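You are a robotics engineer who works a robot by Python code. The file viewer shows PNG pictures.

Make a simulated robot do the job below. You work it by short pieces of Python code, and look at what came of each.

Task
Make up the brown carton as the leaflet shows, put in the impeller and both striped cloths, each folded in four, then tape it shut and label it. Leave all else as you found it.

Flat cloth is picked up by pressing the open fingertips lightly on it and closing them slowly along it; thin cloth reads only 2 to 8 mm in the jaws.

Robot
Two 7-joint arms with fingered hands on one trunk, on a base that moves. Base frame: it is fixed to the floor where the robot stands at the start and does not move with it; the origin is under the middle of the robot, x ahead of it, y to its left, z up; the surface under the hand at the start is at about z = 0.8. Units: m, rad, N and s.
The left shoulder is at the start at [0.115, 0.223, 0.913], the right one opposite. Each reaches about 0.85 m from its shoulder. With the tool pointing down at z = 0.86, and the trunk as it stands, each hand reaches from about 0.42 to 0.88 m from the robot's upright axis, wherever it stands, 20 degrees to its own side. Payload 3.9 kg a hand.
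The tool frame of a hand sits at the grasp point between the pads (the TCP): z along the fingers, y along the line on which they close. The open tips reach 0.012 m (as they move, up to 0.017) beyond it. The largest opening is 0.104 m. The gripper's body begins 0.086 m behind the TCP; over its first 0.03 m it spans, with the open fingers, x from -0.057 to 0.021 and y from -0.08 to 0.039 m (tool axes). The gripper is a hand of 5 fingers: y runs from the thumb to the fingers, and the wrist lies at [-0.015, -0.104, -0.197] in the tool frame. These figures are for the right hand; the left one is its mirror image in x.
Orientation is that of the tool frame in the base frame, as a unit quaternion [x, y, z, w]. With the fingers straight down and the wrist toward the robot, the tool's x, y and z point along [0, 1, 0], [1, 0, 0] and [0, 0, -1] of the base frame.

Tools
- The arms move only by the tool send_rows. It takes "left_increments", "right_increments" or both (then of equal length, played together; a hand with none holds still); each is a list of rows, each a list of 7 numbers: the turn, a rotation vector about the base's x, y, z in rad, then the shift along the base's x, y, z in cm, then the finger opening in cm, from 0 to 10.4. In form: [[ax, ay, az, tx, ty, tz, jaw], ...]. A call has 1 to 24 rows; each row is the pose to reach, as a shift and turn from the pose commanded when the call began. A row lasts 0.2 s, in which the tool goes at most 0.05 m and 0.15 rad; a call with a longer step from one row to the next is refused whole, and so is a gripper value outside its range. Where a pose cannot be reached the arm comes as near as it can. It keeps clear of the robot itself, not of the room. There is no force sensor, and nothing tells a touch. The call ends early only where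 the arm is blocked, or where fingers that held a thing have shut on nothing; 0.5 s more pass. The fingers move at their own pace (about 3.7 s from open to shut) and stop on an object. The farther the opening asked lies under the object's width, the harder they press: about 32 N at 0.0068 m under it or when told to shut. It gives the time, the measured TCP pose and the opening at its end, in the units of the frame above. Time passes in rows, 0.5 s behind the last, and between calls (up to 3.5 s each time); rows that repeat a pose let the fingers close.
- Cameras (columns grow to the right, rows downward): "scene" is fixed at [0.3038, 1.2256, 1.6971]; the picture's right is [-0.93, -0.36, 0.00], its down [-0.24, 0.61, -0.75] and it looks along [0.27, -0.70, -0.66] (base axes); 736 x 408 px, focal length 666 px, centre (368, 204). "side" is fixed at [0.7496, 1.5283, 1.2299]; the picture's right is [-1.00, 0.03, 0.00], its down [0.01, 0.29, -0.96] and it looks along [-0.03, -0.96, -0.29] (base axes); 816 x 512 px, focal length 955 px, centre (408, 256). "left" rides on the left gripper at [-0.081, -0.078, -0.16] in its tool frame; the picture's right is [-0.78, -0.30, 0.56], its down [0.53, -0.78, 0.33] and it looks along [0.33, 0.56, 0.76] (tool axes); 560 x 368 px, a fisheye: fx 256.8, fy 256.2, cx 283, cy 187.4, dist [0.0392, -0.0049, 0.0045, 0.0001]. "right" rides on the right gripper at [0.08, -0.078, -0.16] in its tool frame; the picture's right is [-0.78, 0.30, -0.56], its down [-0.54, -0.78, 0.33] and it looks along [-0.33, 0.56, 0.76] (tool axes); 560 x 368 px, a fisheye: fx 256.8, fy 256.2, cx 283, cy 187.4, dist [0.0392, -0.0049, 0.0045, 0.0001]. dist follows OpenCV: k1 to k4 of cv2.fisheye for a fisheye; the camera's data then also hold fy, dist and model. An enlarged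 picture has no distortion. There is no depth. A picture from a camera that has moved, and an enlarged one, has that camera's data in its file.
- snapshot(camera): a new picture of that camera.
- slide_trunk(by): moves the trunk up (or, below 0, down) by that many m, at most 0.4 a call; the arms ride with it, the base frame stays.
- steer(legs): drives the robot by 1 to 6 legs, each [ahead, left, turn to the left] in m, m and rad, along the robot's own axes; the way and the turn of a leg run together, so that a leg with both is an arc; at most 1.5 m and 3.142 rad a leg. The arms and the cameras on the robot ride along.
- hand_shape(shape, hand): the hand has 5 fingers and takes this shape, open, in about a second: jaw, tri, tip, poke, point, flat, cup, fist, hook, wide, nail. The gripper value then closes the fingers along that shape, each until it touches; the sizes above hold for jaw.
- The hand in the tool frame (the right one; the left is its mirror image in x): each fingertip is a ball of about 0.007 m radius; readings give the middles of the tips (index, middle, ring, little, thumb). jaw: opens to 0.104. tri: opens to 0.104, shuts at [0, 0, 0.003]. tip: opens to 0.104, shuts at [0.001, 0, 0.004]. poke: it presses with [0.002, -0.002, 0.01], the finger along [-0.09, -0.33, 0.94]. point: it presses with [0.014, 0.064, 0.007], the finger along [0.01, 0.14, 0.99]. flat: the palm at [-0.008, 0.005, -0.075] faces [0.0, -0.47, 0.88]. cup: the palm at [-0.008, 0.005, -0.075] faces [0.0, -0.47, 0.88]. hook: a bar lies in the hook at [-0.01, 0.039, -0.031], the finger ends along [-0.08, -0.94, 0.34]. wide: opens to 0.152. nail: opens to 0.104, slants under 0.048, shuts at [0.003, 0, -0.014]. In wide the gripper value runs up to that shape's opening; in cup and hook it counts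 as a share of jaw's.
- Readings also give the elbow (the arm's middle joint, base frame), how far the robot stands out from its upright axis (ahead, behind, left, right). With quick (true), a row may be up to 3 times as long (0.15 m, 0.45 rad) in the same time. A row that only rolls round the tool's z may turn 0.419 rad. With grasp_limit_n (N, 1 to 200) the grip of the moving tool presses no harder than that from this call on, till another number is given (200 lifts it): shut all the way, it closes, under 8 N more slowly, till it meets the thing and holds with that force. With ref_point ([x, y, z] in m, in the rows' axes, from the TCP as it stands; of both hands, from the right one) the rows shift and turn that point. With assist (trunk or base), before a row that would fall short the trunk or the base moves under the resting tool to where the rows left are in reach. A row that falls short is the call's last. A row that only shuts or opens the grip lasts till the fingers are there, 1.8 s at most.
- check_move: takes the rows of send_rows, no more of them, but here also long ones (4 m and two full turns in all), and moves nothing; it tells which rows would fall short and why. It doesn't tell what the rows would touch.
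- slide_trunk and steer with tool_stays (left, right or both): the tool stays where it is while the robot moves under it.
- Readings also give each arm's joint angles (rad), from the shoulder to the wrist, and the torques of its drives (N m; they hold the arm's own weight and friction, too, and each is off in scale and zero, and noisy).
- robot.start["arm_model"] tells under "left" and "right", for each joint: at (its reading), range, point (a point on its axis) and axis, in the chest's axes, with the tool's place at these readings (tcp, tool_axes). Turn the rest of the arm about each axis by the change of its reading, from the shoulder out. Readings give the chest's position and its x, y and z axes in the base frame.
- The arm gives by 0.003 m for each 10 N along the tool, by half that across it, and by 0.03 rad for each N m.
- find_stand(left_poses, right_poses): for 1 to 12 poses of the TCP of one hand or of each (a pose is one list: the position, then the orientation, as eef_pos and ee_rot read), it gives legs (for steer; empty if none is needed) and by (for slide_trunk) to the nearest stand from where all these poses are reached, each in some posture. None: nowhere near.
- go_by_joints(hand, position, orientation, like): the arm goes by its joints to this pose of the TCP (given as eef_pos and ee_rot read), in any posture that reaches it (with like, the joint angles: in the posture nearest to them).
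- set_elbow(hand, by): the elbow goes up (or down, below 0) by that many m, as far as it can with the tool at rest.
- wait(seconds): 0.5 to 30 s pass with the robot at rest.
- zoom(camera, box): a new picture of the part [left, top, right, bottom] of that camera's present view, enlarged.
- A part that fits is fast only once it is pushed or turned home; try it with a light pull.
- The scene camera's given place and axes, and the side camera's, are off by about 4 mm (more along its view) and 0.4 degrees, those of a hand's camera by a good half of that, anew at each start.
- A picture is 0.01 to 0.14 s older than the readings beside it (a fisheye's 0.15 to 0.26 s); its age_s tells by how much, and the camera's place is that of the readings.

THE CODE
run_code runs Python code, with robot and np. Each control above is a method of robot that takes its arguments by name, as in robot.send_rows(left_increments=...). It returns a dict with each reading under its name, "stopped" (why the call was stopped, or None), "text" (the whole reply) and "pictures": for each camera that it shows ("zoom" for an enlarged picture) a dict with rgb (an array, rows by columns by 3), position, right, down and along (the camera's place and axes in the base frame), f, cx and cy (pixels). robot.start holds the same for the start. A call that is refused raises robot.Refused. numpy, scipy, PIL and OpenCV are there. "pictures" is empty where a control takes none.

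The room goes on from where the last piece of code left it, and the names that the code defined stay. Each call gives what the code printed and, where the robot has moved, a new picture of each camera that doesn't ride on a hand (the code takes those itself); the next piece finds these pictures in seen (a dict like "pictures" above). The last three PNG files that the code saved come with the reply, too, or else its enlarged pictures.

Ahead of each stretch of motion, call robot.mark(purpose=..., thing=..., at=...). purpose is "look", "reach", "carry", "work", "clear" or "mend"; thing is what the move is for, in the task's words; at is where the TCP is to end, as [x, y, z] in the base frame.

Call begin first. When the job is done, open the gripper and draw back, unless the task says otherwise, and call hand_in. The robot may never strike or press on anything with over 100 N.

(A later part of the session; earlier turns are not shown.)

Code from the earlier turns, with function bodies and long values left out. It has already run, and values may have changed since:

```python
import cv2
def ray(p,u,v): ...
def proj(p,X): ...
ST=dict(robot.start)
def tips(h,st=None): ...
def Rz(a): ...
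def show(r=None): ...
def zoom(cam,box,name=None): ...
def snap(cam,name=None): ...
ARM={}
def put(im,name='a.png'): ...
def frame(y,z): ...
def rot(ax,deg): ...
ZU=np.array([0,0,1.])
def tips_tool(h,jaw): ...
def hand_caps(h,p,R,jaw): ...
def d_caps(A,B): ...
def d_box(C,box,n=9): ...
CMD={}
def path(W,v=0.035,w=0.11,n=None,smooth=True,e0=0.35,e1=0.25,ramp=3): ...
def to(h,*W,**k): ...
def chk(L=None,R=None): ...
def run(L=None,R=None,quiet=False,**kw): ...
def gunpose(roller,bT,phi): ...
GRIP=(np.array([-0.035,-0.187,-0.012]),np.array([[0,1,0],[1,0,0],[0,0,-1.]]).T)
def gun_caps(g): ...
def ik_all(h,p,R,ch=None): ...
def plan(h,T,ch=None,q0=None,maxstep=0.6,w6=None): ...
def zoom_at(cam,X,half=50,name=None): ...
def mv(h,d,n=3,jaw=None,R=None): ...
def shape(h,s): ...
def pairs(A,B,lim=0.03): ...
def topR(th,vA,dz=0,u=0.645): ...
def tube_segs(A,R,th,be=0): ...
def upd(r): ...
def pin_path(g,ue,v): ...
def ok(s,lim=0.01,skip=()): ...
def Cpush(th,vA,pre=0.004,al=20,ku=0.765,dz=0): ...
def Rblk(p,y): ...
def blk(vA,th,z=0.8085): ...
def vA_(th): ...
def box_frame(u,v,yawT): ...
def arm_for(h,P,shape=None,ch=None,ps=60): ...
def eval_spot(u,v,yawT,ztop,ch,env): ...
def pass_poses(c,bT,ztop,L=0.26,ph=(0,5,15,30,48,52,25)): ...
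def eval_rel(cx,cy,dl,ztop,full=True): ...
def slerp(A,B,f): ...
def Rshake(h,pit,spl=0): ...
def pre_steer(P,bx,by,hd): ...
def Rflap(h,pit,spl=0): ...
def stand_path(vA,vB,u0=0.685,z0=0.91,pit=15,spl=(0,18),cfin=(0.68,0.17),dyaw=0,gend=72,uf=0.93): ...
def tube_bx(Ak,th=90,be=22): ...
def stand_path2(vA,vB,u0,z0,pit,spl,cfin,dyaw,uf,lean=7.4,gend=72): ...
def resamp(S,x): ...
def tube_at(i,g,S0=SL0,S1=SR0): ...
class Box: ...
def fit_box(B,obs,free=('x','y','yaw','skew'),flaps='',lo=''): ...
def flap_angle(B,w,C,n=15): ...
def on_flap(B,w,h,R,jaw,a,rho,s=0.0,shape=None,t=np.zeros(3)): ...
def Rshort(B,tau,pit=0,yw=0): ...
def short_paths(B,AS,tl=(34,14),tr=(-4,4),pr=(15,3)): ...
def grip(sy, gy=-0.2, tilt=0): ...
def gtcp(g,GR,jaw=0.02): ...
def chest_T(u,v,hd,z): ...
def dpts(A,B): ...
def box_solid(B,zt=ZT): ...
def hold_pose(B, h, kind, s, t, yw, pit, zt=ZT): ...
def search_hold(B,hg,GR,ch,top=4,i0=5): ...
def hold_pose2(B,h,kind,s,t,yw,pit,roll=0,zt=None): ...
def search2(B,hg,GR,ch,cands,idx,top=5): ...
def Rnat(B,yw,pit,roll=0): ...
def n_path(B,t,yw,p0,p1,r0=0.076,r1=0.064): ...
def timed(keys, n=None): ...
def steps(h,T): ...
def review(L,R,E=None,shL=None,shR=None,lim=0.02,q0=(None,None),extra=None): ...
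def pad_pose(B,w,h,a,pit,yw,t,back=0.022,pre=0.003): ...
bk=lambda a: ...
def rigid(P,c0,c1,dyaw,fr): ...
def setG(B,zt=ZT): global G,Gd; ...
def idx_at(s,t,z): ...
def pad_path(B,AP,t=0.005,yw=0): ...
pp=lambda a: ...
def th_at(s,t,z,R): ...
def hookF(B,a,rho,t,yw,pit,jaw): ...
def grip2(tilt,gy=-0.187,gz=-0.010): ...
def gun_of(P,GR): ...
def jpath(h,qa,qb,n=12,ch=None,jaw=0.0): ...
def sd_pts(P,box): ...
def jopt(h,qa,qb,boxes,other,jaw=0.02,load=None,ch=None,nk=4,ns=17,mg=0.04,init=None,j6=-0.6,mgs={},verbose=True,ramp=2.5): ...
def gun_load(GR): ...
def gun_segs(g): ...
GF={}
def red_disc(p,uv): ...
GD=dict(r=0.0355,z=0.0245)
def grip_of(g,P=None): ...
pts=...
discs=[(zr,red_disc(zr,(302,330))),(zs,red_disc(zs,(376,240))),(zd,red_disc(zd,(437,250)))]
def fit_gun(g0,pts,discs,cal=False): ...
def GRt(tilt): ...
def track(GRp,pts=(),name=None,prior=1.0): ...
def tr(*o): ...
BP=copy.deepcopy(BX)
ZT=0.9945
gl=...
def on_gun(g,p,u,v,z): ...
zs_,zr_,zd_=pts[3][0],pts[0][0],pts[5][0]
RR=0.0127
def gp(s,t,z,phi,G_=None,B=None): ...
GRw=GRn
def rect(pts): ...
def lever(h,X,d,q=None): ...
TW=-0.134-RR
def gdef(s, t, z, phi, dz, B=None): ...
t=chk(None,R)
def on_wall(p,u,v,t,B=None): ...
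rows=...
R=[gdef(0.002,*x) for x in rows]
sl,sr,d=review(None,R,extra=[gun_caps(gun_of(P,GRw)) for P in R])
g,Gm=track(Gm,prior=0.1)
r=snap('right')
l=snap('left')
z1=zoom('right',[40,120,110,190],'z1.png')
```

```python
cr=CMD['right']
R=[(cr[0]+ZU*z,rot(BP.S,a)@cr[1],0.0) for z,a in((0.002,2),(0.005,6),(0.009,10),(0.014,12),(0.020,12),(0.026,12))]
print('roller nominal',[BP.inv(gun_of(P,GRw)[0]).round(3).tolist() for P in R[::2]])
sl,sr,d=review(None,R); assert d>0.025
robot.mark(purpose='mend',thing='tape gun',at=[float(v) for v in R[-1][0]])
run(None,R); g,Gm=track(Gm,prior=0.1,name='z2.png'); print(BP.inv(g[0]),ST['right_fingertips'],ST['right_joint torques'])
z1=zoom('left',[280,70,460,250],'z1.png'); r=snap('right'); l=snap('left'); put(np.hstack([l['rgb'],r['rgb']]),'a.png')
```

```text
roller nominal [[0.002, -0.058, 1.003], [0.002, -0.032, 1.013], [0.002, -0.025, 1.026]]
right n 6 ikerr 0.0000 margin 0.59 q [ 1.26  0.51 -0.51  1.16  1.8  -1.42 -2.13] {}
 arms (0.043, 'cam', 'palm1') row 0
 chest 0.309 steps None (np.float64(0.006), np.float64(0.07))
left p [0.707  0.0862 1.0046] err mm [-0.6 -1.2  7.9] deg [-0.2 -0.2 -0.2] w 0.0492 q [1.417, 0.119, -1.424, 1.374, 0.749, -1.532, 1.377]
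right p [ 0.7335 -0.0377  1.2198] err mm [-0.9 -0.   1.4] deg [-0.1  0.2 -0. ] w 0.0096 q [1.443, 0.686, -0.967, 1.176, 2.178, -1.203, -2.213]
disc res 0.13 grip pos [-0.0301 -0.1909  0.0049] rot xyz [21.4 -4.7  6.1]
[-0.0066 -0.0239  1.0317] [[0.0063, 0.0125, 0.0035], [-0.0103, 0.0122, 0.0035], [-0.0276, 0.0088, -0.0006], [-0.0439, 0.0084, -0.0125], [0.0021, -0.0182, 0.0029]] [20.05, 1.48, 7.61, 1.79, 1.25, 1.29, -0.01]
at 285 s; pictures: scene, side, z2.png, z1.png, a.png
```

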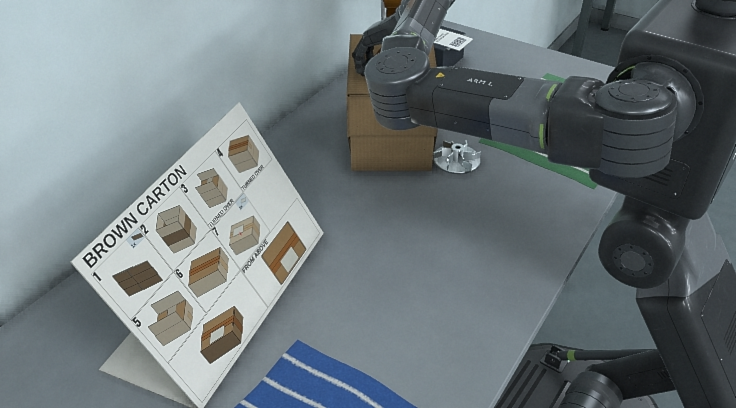

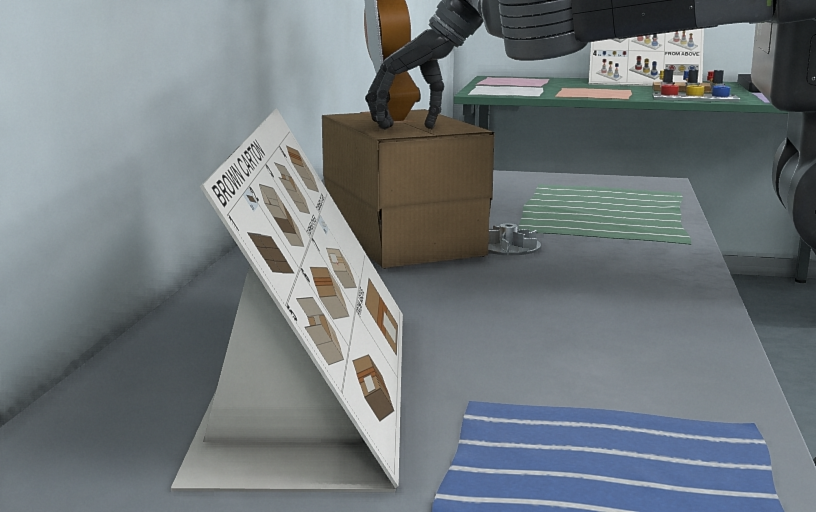

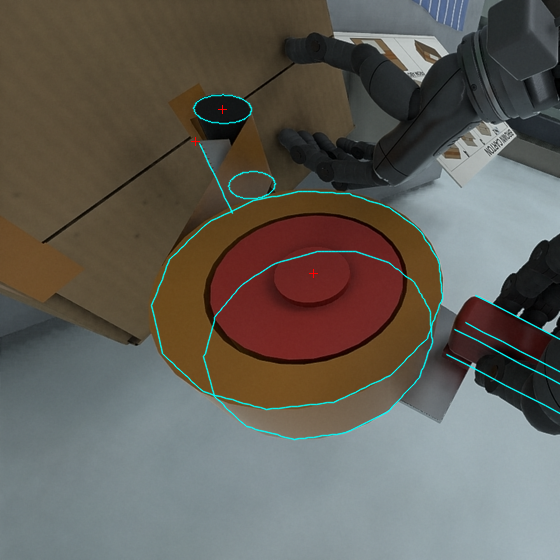

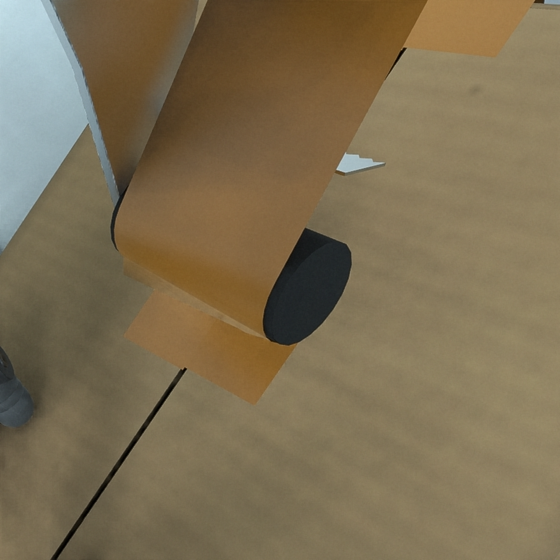

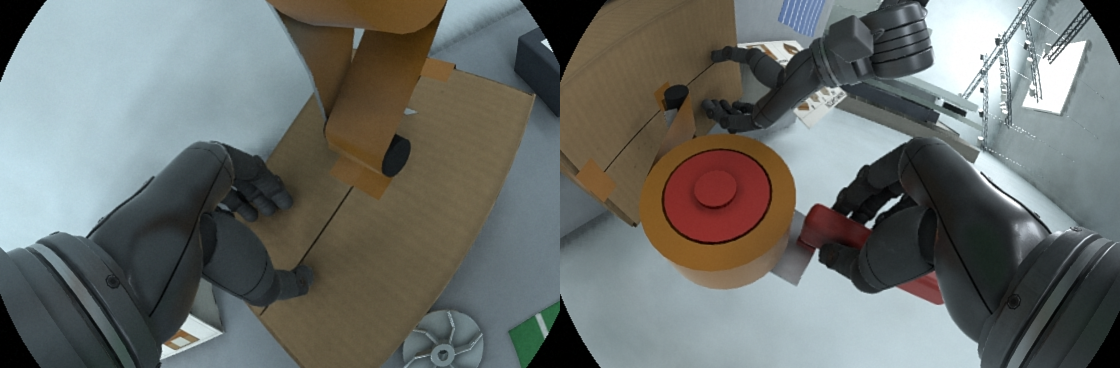

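```python
GRc=Gm
W=[gp(0,-0.022,1.045,-8,GRc),gp(0,-0.015,1.06,-18,GRc),gp(0,-0.005,1.068,-27,GRc)]
R=to('right',*W,v=0.02,w=0.07); sl,sr,d=review(None,R,extra=[gun_caps(gun_of(P,GRc)) for P in R]); t=chk(None,R); assert d>0.03 and 'every row' in t
run(None,R); g,Gm=track(Gm,prior=0.1,name='z2.png'); print(BP.inv(g[0]),ST['right_joint torques'])
r=snap('right'); l=snap('left'); put(np.hstack([l['rgb'],r['rgb']]),'a.png')
```

```text
right n 10 ikerr 0.0000 margin 0.35 q [ 1.33  0.37 -0.19  0.62  1.86 -1.65 -2.28] {}
 arms (0.025, 'palm1', 'roller') row 9
 chest 0.309 steps None (np.float64(0.01), np.float64(0.064))
check 10 rows: every row is in reach
right fingertips at the last pose, as now bent (base frame): [[0.744, -0.072, 1.224], [0.751, -0.075, 1.237], [0.757, -0.083, 1.252], [0.755, -0.092, 1.271], [0.757, -0.099, 1.216]]
Traceback (most recent call last):
  File "code176", line 3, in <module>
    R=to('right',*W,v=0.02,w=0.07); sl,sr,d=review(None,R,extra=[gun_caps(gun_of(P,GRc)) for P in R]); t=chk(None,R); assert d>0.03 and 'every row' in t
                                                                                                                             ^^^^^^^^^^^^^^^^^^^^^^^^^^^
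AssertionError
at 285 s; pictures: scene, side
```

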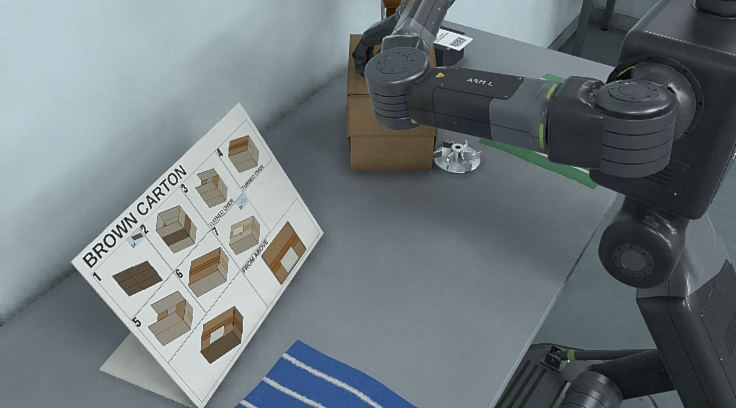

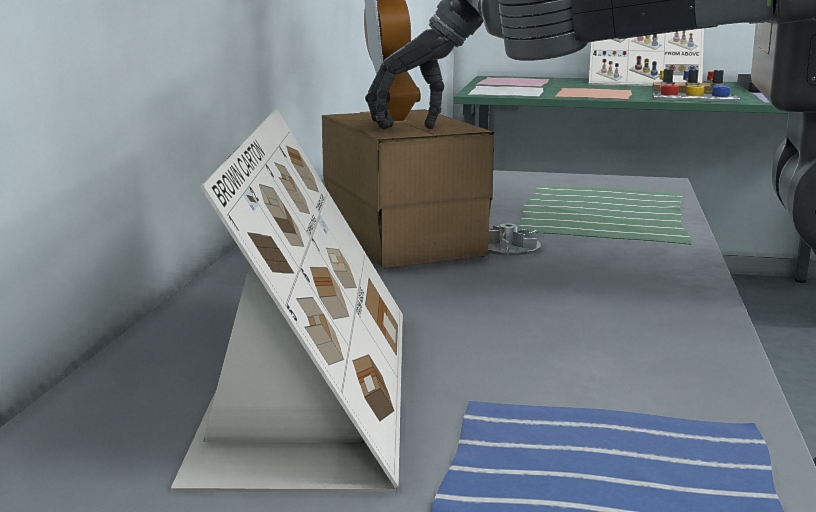

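```python
run(None,R[:5]); g,Gm=track(Gm,prior=0.1); print(BP.inv(g[0]),np.degrees(np.arcsin(-g[1][2,0])),ST['right_joint torques'])
za=zoom_at('right',g[0],45)
run(None,R[5:]); g,Gm=track(Gm,prior=0.1); print(BP.inv(g[0]),np.degrees(np.arcsin(-g[1][2,0])),ST['right_joint torques'])
zb=zoom_at('right',g[0],45); put(np.hstack([za['rgb'],zb['rgb']]),'z1.png')
r=snap('right'); l=snap('left'); put(np.hstack([l['rgb'],r['rgb']]),'a.png')
```

```text
left p [0.707  0.0862 1.0046] err mm [-0.6 -1.2  7.9] deg [-0.2 -0.2 -0. ] w 0.0492 q [1.417, 0.119, -1.424, 1.375, 0.749, -1.534, 1.377]
right p [ 0.7385 -0.0626  1.2329] err mm [-1.  -0.2  1. ] deg [-0.   0.1  0. ] w 0.0096 q [1.435, 0.621, -0.892, 0.915, 2.354, -1.365, -2.367]
disc res 0.12 grip pos [-0.0301 -0.1899  0.0045] rot xyz [23.  -4.8  5.7]
[ 0.0029 -0.0181  1.0561] -13.996783542639154 [20.24, 1.13, 6.27, 2.36, 1.8, 0.9, -0.03]
left p [0.707  0.0862 1.0046] err mm [-0.6 -1.2  7.9] deg [-0.2 -0.2 -0.2] w 0.0492 q [1.417, 0.119, -1.424, 1.375, 0.749, -1.534, 1.377]
right p [ 0.7484 -0.0859  1.2259] err mm [-0.5 -0.3  1.5] deg [-0.1 -0.1  0.2] w 0.0096 q [1.426, 0.539, -0.827, 0.646, 2.45, -1.487, -2.381]
disc res 0.11 grip pos [-0.0301 -0.1897  0.0048] rot xyz [23.  -4.3  4.7]
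[ 0.0039 -0.0094  1.068 ] -25.56307907549173 [21.66, 1.03, 5.23, 3.34, 2.08, 0.6, 0.03]
at 288 s; pictures: scene, side, z1.png, a.png
```

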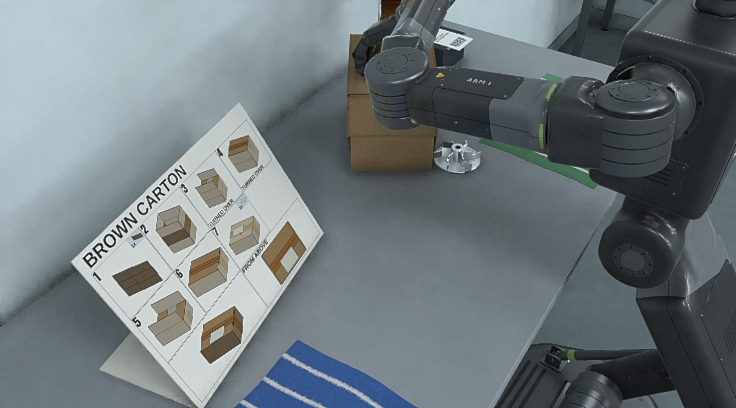

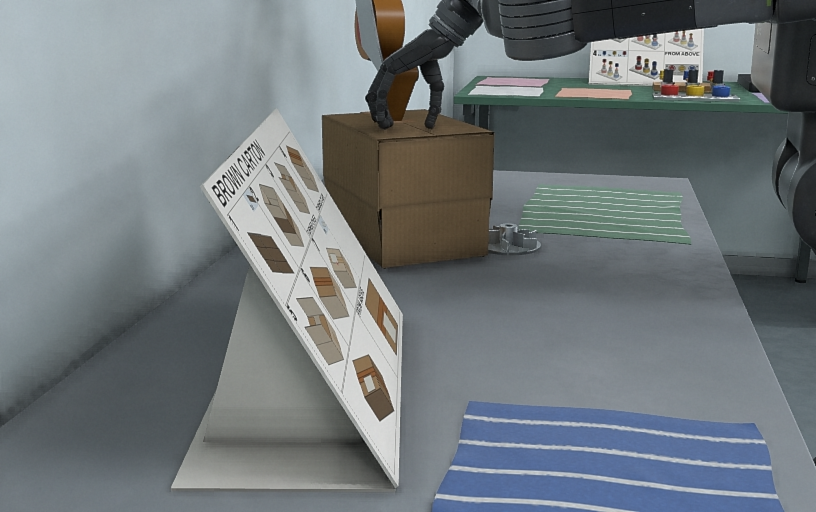

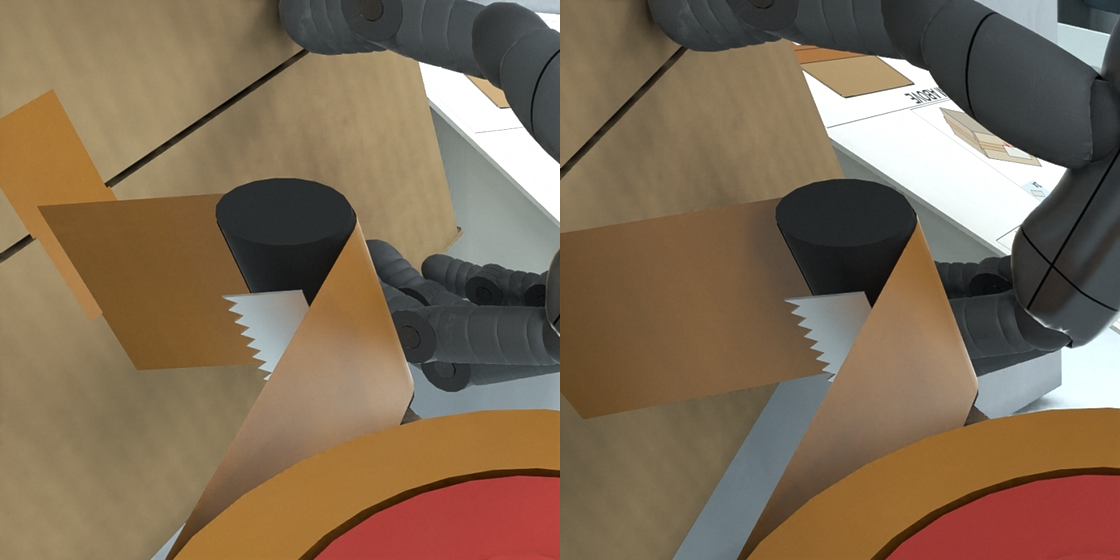

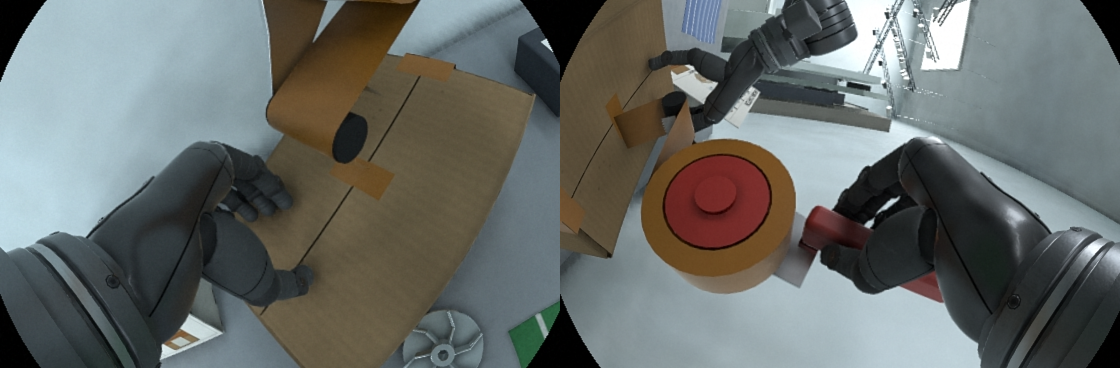

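```python
def facets(p,g):
    im=np.asarray(p['rgb']).astype(np.float32); th=np.radians(np.arange(0,360,1.0)); rr=np.linspace(0.033,0.0385,56)
    X=np.stack([GF['hub'][0]+rr[None]*np.cos(th)[:,None],GF['hub'][1]+rr[None]*np.sin(th)[:,None],np.full((360,56),GD['z'])],-1)@g[1].T+g[0]
    q=proj(p,X).astype(np.float32); S=cv2.remap(im[...,0],q[...,0],q[...,1],cv2.INTER_LINEAR); D=np.maximum(0,-np.diff(S,axis=1))**2
    e=(D*rr[None,1:]).sum(1)/D.sum(1); F=np.fft.rfft(e-e.mean())/180; k=np.argmax(np.abs(F[10:60]))+10
    print('n',k,'amp mm %.3f'%(abs(F[k])*1000),'phase deg %.1f of %.1f'%((-np.degrees(np.angle(F[k]))/k)%(360/k),360/k))
facets(zr_,fit_gun(gl,pts[:3],discs[:1]))
z=zoom('right',[60,70,300,310],'z1.png')
```

```text
gun res 0.7 0.2
n 28 amp mm 0.089 phase deg 0.0 of 12.9
at 288 s; pictures: z1.png
```

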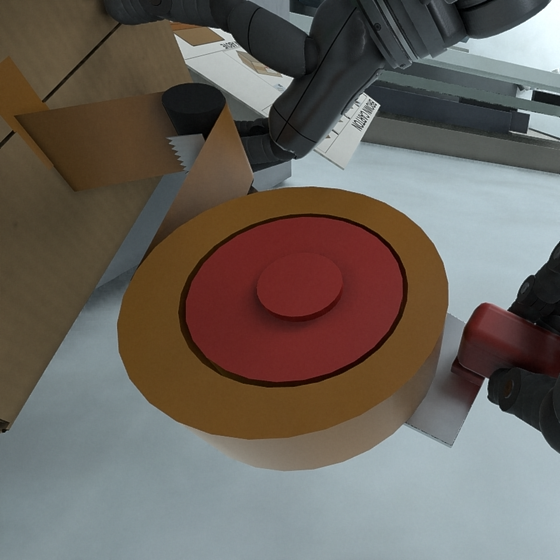

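```python
gn=fit_gun(g,[(z,'roller',193,100),(z,'hub',300,284),(z,'tipT',166,137)],[(z,red_disc(z,(300,340)))]); facets(z,gn); GRc=grip_of(gn); print(BP.inv(gn[0]))
```

```text
gun res 0.9 0.14
n 28 amp mm 0.092 phase deg 12.7 of 12.9
grip pos [-0.03   -0.1899  0.0052] rot xyz [23.  -3.8  5. ]
[ 0.0038 -0.0086  1.0684]
at 288 s; pictures: none, as the robot has not moved
```

```python
HUB=np.array([-0.0604,-0.1046,0.0])
def rollgrip(rho,tilt=0,gz=0.0):
    Rg=Rz(rho)@rot([1,0,0],tilt)@GRIP[1]; return (HUB+[0,0,gz]+Rg@np.array([0.007,0,0]),Rg)
def pass2(B,zt,tR,tL,ph=(4,6,12,20,40,55,55,28),dn=0.05):
    X=[(tR-RR,zt-dn),(tR-RR,zt-0.005),(tR+0.01,zt+RR),(0,zt+RR),(tL-0.03,zt+RR),(tL+RR*0.7,zt+RR*0.6),(tL+RR,zt-dn),(tL+RR,zt-dn)]
    return [gunpose(B.P(0,t,z),B.T,a) for (t,z),a in zip(X,ph)]
G=pass2(BP,ZT,-0.134,0.1303); Gd=[(p,R) for p,R,_ in path([(g_[0],g_[1],0) for g_ in G],v=0.04,w=0.16)]; print(len(Gd))
for rho in(0,20,35,50):
  for tilt in(0,10):
    Gx=rollgrip(rho,tilt); T=[gtcp(x,Gx,0.11) for x in Gd]
    print(rho,tilt,[plan('right',T,chest_T(0.116,v,-3.4,z),w6=-1)[1] for v,z in((0.302,1.228),(0.302,1.14),(0.22,1.228))],'box %.3f'%min(d_box(hand_caps('right',*P),box_solid(BP,ZT)) for P in T))
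```

```text
17
0 0 ['unreach 0', 'margin 0.16 swivel 90..132', 'margin 0.25 swivel 84..126'] box 0.036
0 10 ['unreach 0', 'margin 0.13 swivel 12..48', 'margin 0.05 swivel 12..48'] box 0.048
20 0 ['unreach 0', 'margin 0.06 swivel 114..138', 'margin 0.15 swivel 84..132'] box 0.029
20 10 ['margin 0.03 swivel 96..138', 'margin 0.03 swivel 24..59', 'margin 0.11 swivel 102..132'] box 0.032
35 0 ['break 7', 'break 6', 'margin 0.10 swivel 90..132'] box 0.019
35 10 ['break 4', 'break 3', 'margin 0.00 swivel 96..138'] box 0.019
50 0 ['break 7', 'break 7', 'break 5'] box 0.004
50 10 ['break 4', 'break 4', 'break 3'] box 0.004
at 288 s; pictures: none, as the robot has not moved
```

```python
def prof(h,T,ch,cond=lambda Q:(Q[:,5]<0)&(Q[:,6]<0)):
    o=[]
    for P in T:
        s_=ik_all(h,P[0],P[1],ch)
        if s_ is None: o.append('--'); continue
        k=np.where(cond(s_[0]))[0]
        if len(k)==0: o.append('xx'); continue
        k=k[s_[1][k].argmax()]; q=s_[0][k]; M=np.minimum(q-ARM[h]['rg'][:,0],ARM[h]['rg'][:,1]-q); o.append('%.2fJ%d/%d'%(M.min(),M.argmin()+1,s_[3][k]))
    return ' '.join(o)
for rho,tilt in((0,0),(0,10),(20,10),(-20,10),(-20,0)):
    Gx=rollgrip(rho,tilt); T=[gtcp(x,Gx,0.11) for x in G[:7]]
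    for v,z in((0.302,1.228),(0.302,1.12),(0.20,1.228),(0.2,1.12)): print(rho,tilt,v,z,prof('right',T,chest_T(0.116,v,-3.4,z)))
```

```text
0 0 0.302 1.228 -- -- xx 0.29J7/24 0.57J4/36 0.43J4/18 0.46J4/29
0 0 0.302 1.12 xx 0.07J7/0 0.21J7/6 0.55J7/18 0.54J4/29 0.42J4/36 0.38J4/24
0 0 0.2 1.228 xx xx 0.10J7/12 0.43J7/36 0.65J4/42 0.60J4/59 0.63J4/59
0 0 0.2 1.12 0.19J7/6 0.27J7/6 0.36J7/12 0.70J7/36 0.63J4/48 0.59J4/72 0.55J4/59
0 10 0.302 1.228 -- -- 0.14J7/18 0.53J7/29 0.54J4/24 0.42J4/24 0.44J4/18
0 10 0.302 1.12 0.13J7/6 0.22J7/6 0.37J7/12 0.74J7/42 0.54J4/42 0.43J4/48 0.38J4/36
0 10 0.2 1.228 0.05J7/12 0.18J7/12 0.31J7/18 0.71J7/48 0.65J4/48 0.61J2/90 0.60J2/84
0 10 0.2 1.12 0.37J7/12 0.44J7/12 0.54J7/18 0.90J4/54 0.65J4/59 0.61J2/102 0.59J4/90
20 10 0.302 1.228 xx xx 0.04J7/29 0.48J7/54 0.48J4/36 0.40J4/42 0.42J4/24
20 10 0.302 1.12 0.04J7/18 0.10J7/24 0.23J7/29 0.64J7/48 0.51J4/54 0.42J4/72 0.37J4/59
20 10 0.2 1.228 xx 0.10J7/29 0.24J7/36 0.78J7/78 0.62J4/59 0.51J2/90 0.50J2/84
20 10 0.2 1.12 0.25J7/29 0.32J7/29 0.43J7/36 0.85J4/59 0.65J4/72 0.51J2/108 0.49J2/102
-20 10 0.302 1.228 -- -- 0.26J7/0 0.63J7/18 0.60J4/24 0.46J4/18 0.48J4/18
-20 10 0.302 1.12 0.13J4/0 0.36J6/6 0.51J7/24 0.85J7/36 0.57J4/24 0.44J4/29 0.40J4/24
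-20 10 0.2 1.228 0.09J7/0 0.28J7/0 0.43J7/6 0.73J7/36 0.68J4/48 0.62J4/59 0.65J4/66
-20 10 0.2 1.12 0.51J7/6 0.59J6/12 0.67J7/24 0.93J4/54 0.65J4/54 0.61J4/72 0.57J4/66
-20 0 0.302 1.228 -- -- 0.11J7/0 0.43J7/6 0.62J4/24 0.47J4/18 0.52J4/24
-20 0 0.302 1.12 0.18J7/0 0.29J7/0 0.42J7/0 0.70J7/18 0.56J4/18 0.43J4/24 0.40J4/24
-20 0 0.2 1.228 xx 0.13J7/0 0.25J7/0 0.50J7/18 0.69J4/42 0.62J4/54 0.66J4/54
-20 0 0.2 1.12 0.37J7/0 0.46J7/0 0.54J7/0 0.79J2/36 0.63J4/42 0.57J4/59 0.55J4/48
at 288 s; pictures: none, as the robot has not moved
```

```python
G=pass2(BP,ZT,-0.134,0.1303,ph=(8,9,14,22,40,55,55,28)); Gd=[(p,R) for p,R,_ in path([(g_[0],g_[1],0) for g_ in G],v=0.04,w=0.16)]
for rho,tilt in((-10,10),(-15,5),(-15,10),(-10,14)):
    Gx=rollgrip(rho,tilt,0.003); T=[gtcp(x,Gx,0.11) for x in Gd]
    print(rho,tilt,[plan('right',T,chest_T(0.116,v,-3.4,z),w6=-1)[1] for v,z in((0.302,1.14),(0.302,1.10),(0.302,1.06),(0.25,1.12))])
Gx=rollgrip(-12,10,0.003)
_hc=hand_caps
def gtcp(g,GR,jaw=0.02): return (g[0]+g[1]@GR[0],g[1]@GR[1],0.11 if GR[0][1]>-0.15 and jaw==0.02 else jaw)
c1=[('jaw',p,0.072,t,yw,ro) for p in(0,15,30,45) for t in(-0.03,0.02,0.07,0.11) for yw in(-75,-90,-105,-120,-135) for ro in(-20,0,20)]
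for v,z in((0.302,1.10),(0.25,1.12)): print(v,z); search2(BP,'right',Gx,chest_T(0.116,v,-3.4,z),c1,range(0,len(Gd)),6)
```

```text
-10 10 ['margin 0.23 swivel 12..48', 'margin 0.29 swivel 18..48', 'margin 0.33 swivel 24..54', 'margin 0.36 swivel 29..54']
-15 5 ['margin 0.21 swivel 6..48', 'margin 0.28 swivel 12..48', 'margin 0.32 swivel 24..54', 'margin 0.33 swivel 24..48']
-15 10 ['margin 0.26 swivel 12..48', 'margin 0.32 swivel 24..54', 'margin 0.36 swivel 29..54', 'margin 0.39 swivel 29..54']
-10 14 ['margin 0.27 swivel 18..48', 'margin 0.33 swivel 24..54', 'margin 0.35 swivel 36..59', 'margin 0.42 swivel 29..54']
0.302 1.1
margin 0.31 swivel 18..48
   (0.032, 'jaw', 45, 0.072, 0.11, -105, -20, 72, 0.42) 0.032 ('idx2', 'roller', 8) {'leaflet': 0.033}
   (0.03, 'jaw', 30, 0.072, 0.11, -105, -20, 84, 0.4) 0.03 ('idx2', 'roller', 8) {'leaflet': 0.044}
   (0.03, 'jaw', 45, 0.072, 0.02, -120, -20, 59, 0.42) 0.03 ('idx2', 'roller', 6) {}
   (0.029, 'jaw', 30, 0.072, 0.07, -105, -20, 24, 0.57) 0.029 ('cam', 'roll', 10) {'gunroll': 0.048}
   (0.028, 'jaw', 45, 0.072, 0.07, -105, -20, 48, 0.83) 0.028 ('cam', 'roll', 10) {'leaflet': 0.034, 'gunroll': 0.042}
   (0.027, 'jaw', 30, 0.072, 0.02, -105, -20, 84, 0.37) 0.027 ('cam', 'roll', 10) {}
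0.25 1.12
margin 0.37 swivel 29..54
   (0.032, 'jaw', 45, 0.072, 0.11, -105, -20, 72, 0.34) 0.032 ('idx2', 'roller', 8) {'leaflet': 0.035}
   (0.03, 'jaw', 30, 0.072, 0.11, -105, -20, 84, 0.34) 0.03 ('idx2', 'roller', 8) {'leaflet': 0.045}
   (0.03, 'jaw', 45, 0.072, 0.02, -120, -20, 48, 0.54) 0.03 ('idx2', 'roller', 6) {}
   (0.029, 'jaw', 30, 0.072, 0.07, -105, -20, 24, 0.6) 0.029 ('cam', 'roll', 10) {}
   (0.028, 'jaw', 45, 0.072, 0.07, -105, -20, 48, 0.82) 0.028 ('cam', 'roll', 10) {'leaflet': 0.034, 'gunroll': 0.049}
   (0.027, 'jaw', 30, 0.072, 0.02, -105, -20, 72, 0.56) 0.027 ('cam', 'roll', 10) {}
at 288 s; pictures: none, as the robot has not moved
```

```python
GX=rollgrip(-12,10,0.003)
for tH in(0.0,0.04):
  GH=gunpose(BP.P(0,tH,1.025),BP.T,-3); PRh=gtcp(GH,GRc,0.0); PRr=gtcp(GH,GX,0.135); PRb=(PRr[0]-PRr[1][:,2]*0.05,PRr[1],0.06)
  print(tH,prof('right',[PRh,PRb,PRr],None)); aR=arm_for('right',(PRh[0],PRh[1],0.012),None,None,40); aR2=hand_caps('right',PRr[0],PRr[1],0.14)
  for el,yw in((20,0),(35,0),(35,20),(50,0),(20,-20),(35,-20)):
    zt=Rz(yw)@(-BP.T*np.cos(np.radians(el))-ZU*np.sin(np.radians(el))); Rl=frame(Rz(yw)@BP.S,zt); X=GH[0]+GH[1]@np.array([-0.035,-0.277,0])
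    PLh=(X-Rl@np.array([0.003,0,0.003]),Rl,0.03); a=arm_for('left',PLh,None,None,60)
    if a is None: print('  ',el,yw,None); continue
    print('  ',el,yw,'m %.2f'%a[1],a[0].round(1),pairs(a[2],aR[2],0.05)[:2],'%.3f'%d_caps(a[2],aR2),((PLh[0]+tips_tool('left',0.03)@Rl.T-GH[0])@GH[1]).round(3)[:,:2].tolist())
```

```text
0.0 0.76J6/54 0.68J6/24 0.62J7/18
   20 0 m 0.42 [ 1.5  0.  -1.   1.5  0.3 -1.3  2.2] [(0.013, 'lit2', 'lit2'), (0.021, 'ring2', 'lit2')] 0.081 [[-0.038, -0.285], [-0.034, -0.269], [-0.025, -0.255], [-0.007, -0.244], [-0.036, -0.28]]
   35 0 m 0.33 [ 1.6 -0.1 -0.9  1.3  0.5 -1.5  2. ] [(0.019, 'lit2', 'lit2'), (0.022, 'ring2', 'lit2')] 0.088 [[-0.04, -0.284], [-0.032, -0.27], [-0.02, -0.258], [0.0, -0.253], [-0.036, -0.28]]
   35 20 m 0.26 [ 1.9 -0.1 -1.4  1.1  0.7 -1.6  2.5] [(0.013, 'lit2', 'lit2'), (0.016, 'ring2', 'lit2')] 0.083 [[-0.033, -0.284], [-0.024, -0.269], [-0.013, -0.258], [0.006, -0.252], [-0.044, -0.28]]
   50 0 m 0.31 [ 1.9 -0.1 -1.3  1.   1.  -1.4  2. ] [(0.024, 'ring2', 'lit2'), (0.028, 'lit2', 'lit2')] 0.097 [[-0.042, -0.283], [-0.03, -0.271], [-0.015, -0.263], [0.005, -0.263], [-0.037, -0.279]]
   20 -20 m 0.56 [ 1.5  0.2 -1.   1.4  0.7 -1.   1.9] [(0.022, 'lit2', 'lit2'), (0.027, 'lit2', 'ring2')] 0.087 [[-0.046, -0.286], [-0.041, -0.269], [-0.034, -0.255], [-0.017, -0.245], [-0.028, -0.28]]
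   35 -20 m 0.46 [ 1.6  0.1 -1.   1.3  0.8 -1.2  1.7] [(0.027, 'lit2', 'lit2'), (0.028, 'ring2', 'lit2')] 0.094 [[-0.047, -0.285], [-0.039, -0.27], [-0.028, -0.258], [-0.01, -0.253], [-0.028, -0.279]]
0.04 0.83J6/54 0.75J6/24 0.71J7/18
   20 0 m 0.52 [ 1.4  0.1 -1.   1.6  0.3 -1.4  2.3] [(0.013, 'lit2', 'lit2'), (0.021, 'ring2', 'lit2')] 0.081 [[-0.038, -0.285], [-0.034, -0.269], [-0.025, -0.255], [-0.007, -0.244], [-0.036, -0.28]]
   35 0 m 0.43 [ 1.5  0.  -0.9  1.5  0.5 -1.6  2. ] [(0.019, 'lit2', 'lit2'), (0.022, 'ring2', 'lit2')] 0.088 [[-0.04, -0.284], [-0.032, -0.27], [-0.02, -0.258], [0.0, -0.253], [-0.036, -0.28]]
   35 20 m 0.31 [ 1.9 -0.  -1.3  1.3  0.7 -1.7  2.5] [(0.013, 'lit2', 'lit2'), (0.016, 'ring2', 'lit2')] 0.083 [[-0.033, -0.284], [-0.024, -0.269], [-0.013, -0.258], [0.006, -0.252], [-0.044, -0.28]]
   50 0 m 0.33 [ 1.7 -0.  -1.   1.2  0.7 -1.7  1.9] [(0.024, 'ring2', 'lit2'), (0.028, 'lit2', 'lit2')] 0.097 [[-0.042, -0.283], [-0.03, -0.271], [-0.015, -0.263], [0.005, -0.263], [-0.037, -0.279]]
   20 -20 m 0.66 [ 1.4  0.3 -1.   1.6  0.7 -1.   2. ] [(0.022, 'lit2', 'lit2'), (0.027, 'lit2', 'ring2')] 0.087 [[-0.046, -0.286], [-0.041, -0.269], [-0.034, -0.255], [-0.017, -0.245], [-0.028, -0.28]]
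   35 -20 m 0.57 [ 1.6  0.2 -0.9  1.4  0.8 -1.3  1.7] [(0.027, 'lit2', 'lit2'), (0.028, 'ring2', 'lit2')] 0.094 [[-0.047, -0.285], [-0.039, -0.27], [-0.028, -0.258], [-0.01, -0.253], [-0.028, -0.279]]
at 288 s; pictures: none, as the robot has not moved
```

```python
import inspect, time
show()
print(CMD)
a=snap('scene'); b=snap('side'); c=snap('left'); d=snap('right')
put(np.vstack([np.pad(a['rgb'],((0,0),(0,80),(0,0))),b['rgb']]),'a.png')
put(np.vstack([c['rgb'],d['rgb']]),'b.png')
z=zoom_at('scene',BP.P(0,0,1.0),70,'c.png')
```

```text
t 288.2 stopped None
left [0.707, 0.0862, 1.0046] [0.746, 0.666, 0.0, 0.002] w 0.0492 q [1.417, 0.119, -1.424, 1.375, 0.749, -1.534, 1.377] el [0.564, 0.415, 1.178]
right [0.7484, -0.0859, 1.2259] [-0.08, 0.807, 0.271, 0.52] w 0.0096 q [1.426, 0.539, -0.827, 0.646, 2.45, -1.487, -2.381] el [0.363, -0.174, 1.1981]
base [0.1775, 0.2705, -0.274] chest [0.15, 0.2768, 1.2284] [0.9636, -0.267, -0.0112] trunk [-0.342, 0.049] [0.67, 0.34, 0.31, 0.46]
{'left': (array([0.7076, 0.0874, 0.9967]), array([[ 0.1095,  0.994 ,  0.    ],
       [ 0.994 , -0.1095, -0.    ],
       [-0.    ,  0.    , -1.    ]]), np.float64(0.054)), 'right': (array([ 0.7489, -0.0856,  1.2244]), array([[-0.4476, -0.4066,  0.7964],
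       [ 0.1555,  0.8417,  0.5171],
       [-0.8806,  0.3553, -0.3135]]), 0.0)}
at 288 s; pictures: a.png, b.png, c.png
```

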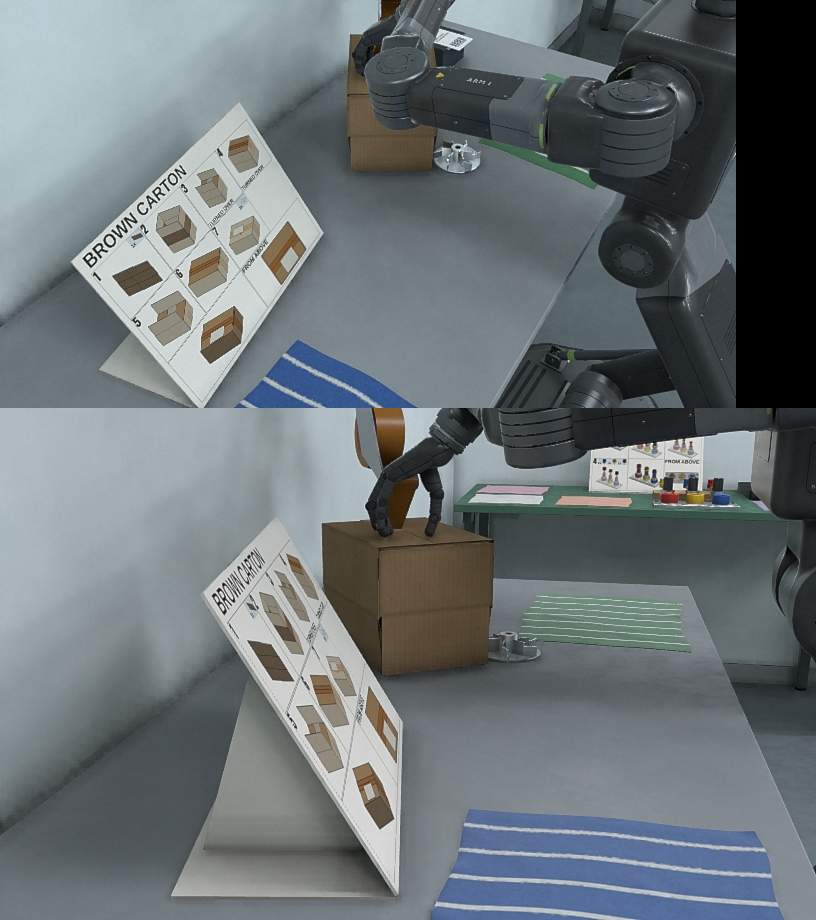

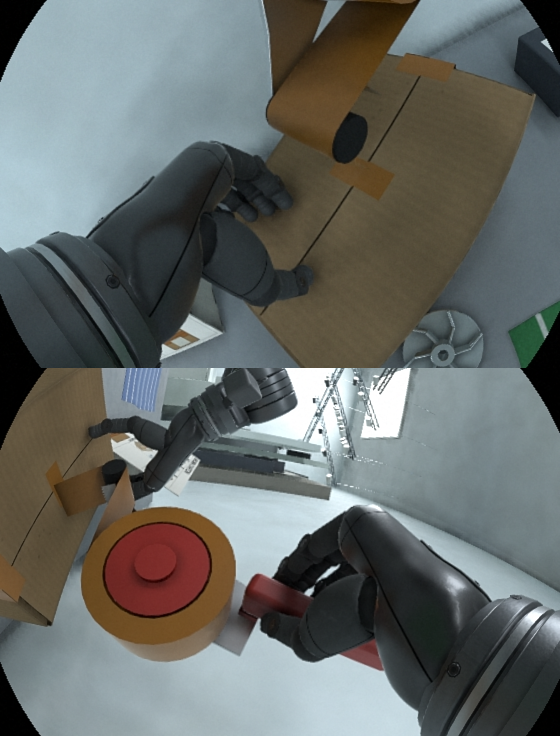

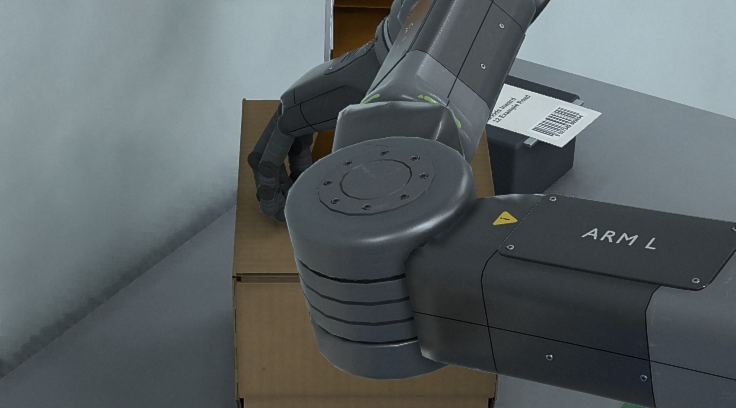

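```python
robot.mark(purpose='clear',thing='carton bottom flaps',at=(CMD['left'][0]+[0,0,0.02]).tolist())
r=run(L=mv('left',[0,0,0.02],n=4))
show()
z=zoom_at('side',BP.P(0,0.05,1.0),60,'a.png'); c=snap('left','b.png')
```

```text
left p [0.708  0.0875 1.0184] err mm [0.4 0.1 1.7] deg [ 0.1  0.1 -0. ] w 0.0532 q [1.438, 0.12, -1.403, 1.382, 0.768, -1.564, 1.365]
right p [ 0.7494 -0.0866  1.2253] err mm [ 0.5 -1.   0.9] deg [-0.1  0.   0.1] w 0.0096 q [1.424, 0.545, -0.827, 0.66, 2.45, -1.482, -2.377]
t 290.3 stopped None
left [0.708, 0.0875, 1.0184] [0.745, 0.667, 0.0, -0.001] w 0.0532 q [1.438, 0.12, -1.403, 1.382, 0.768, -1.564, 1.365] el [0.565, 0.415, 1.185]
right [0.7494, -0.0866, 1.2253] [-0.079, 0.807, 0.27, 0.519] w 0.0096 q [1.424, 0.545, -0.827, 0.66, 2.45, -1.482, -2.377] el [0.362, -0.175, 1.197]
base [0.1775, 0.2705, -0.274] chest [0.1519, 0.2759, 1.2284] [0.9636, -0.267, -0.013] trunk [-0.342, 0.049] [0.68, 0.34, 0.31, 0.46]
at 290 s; pictures: scene, side, a.png, b.png
```

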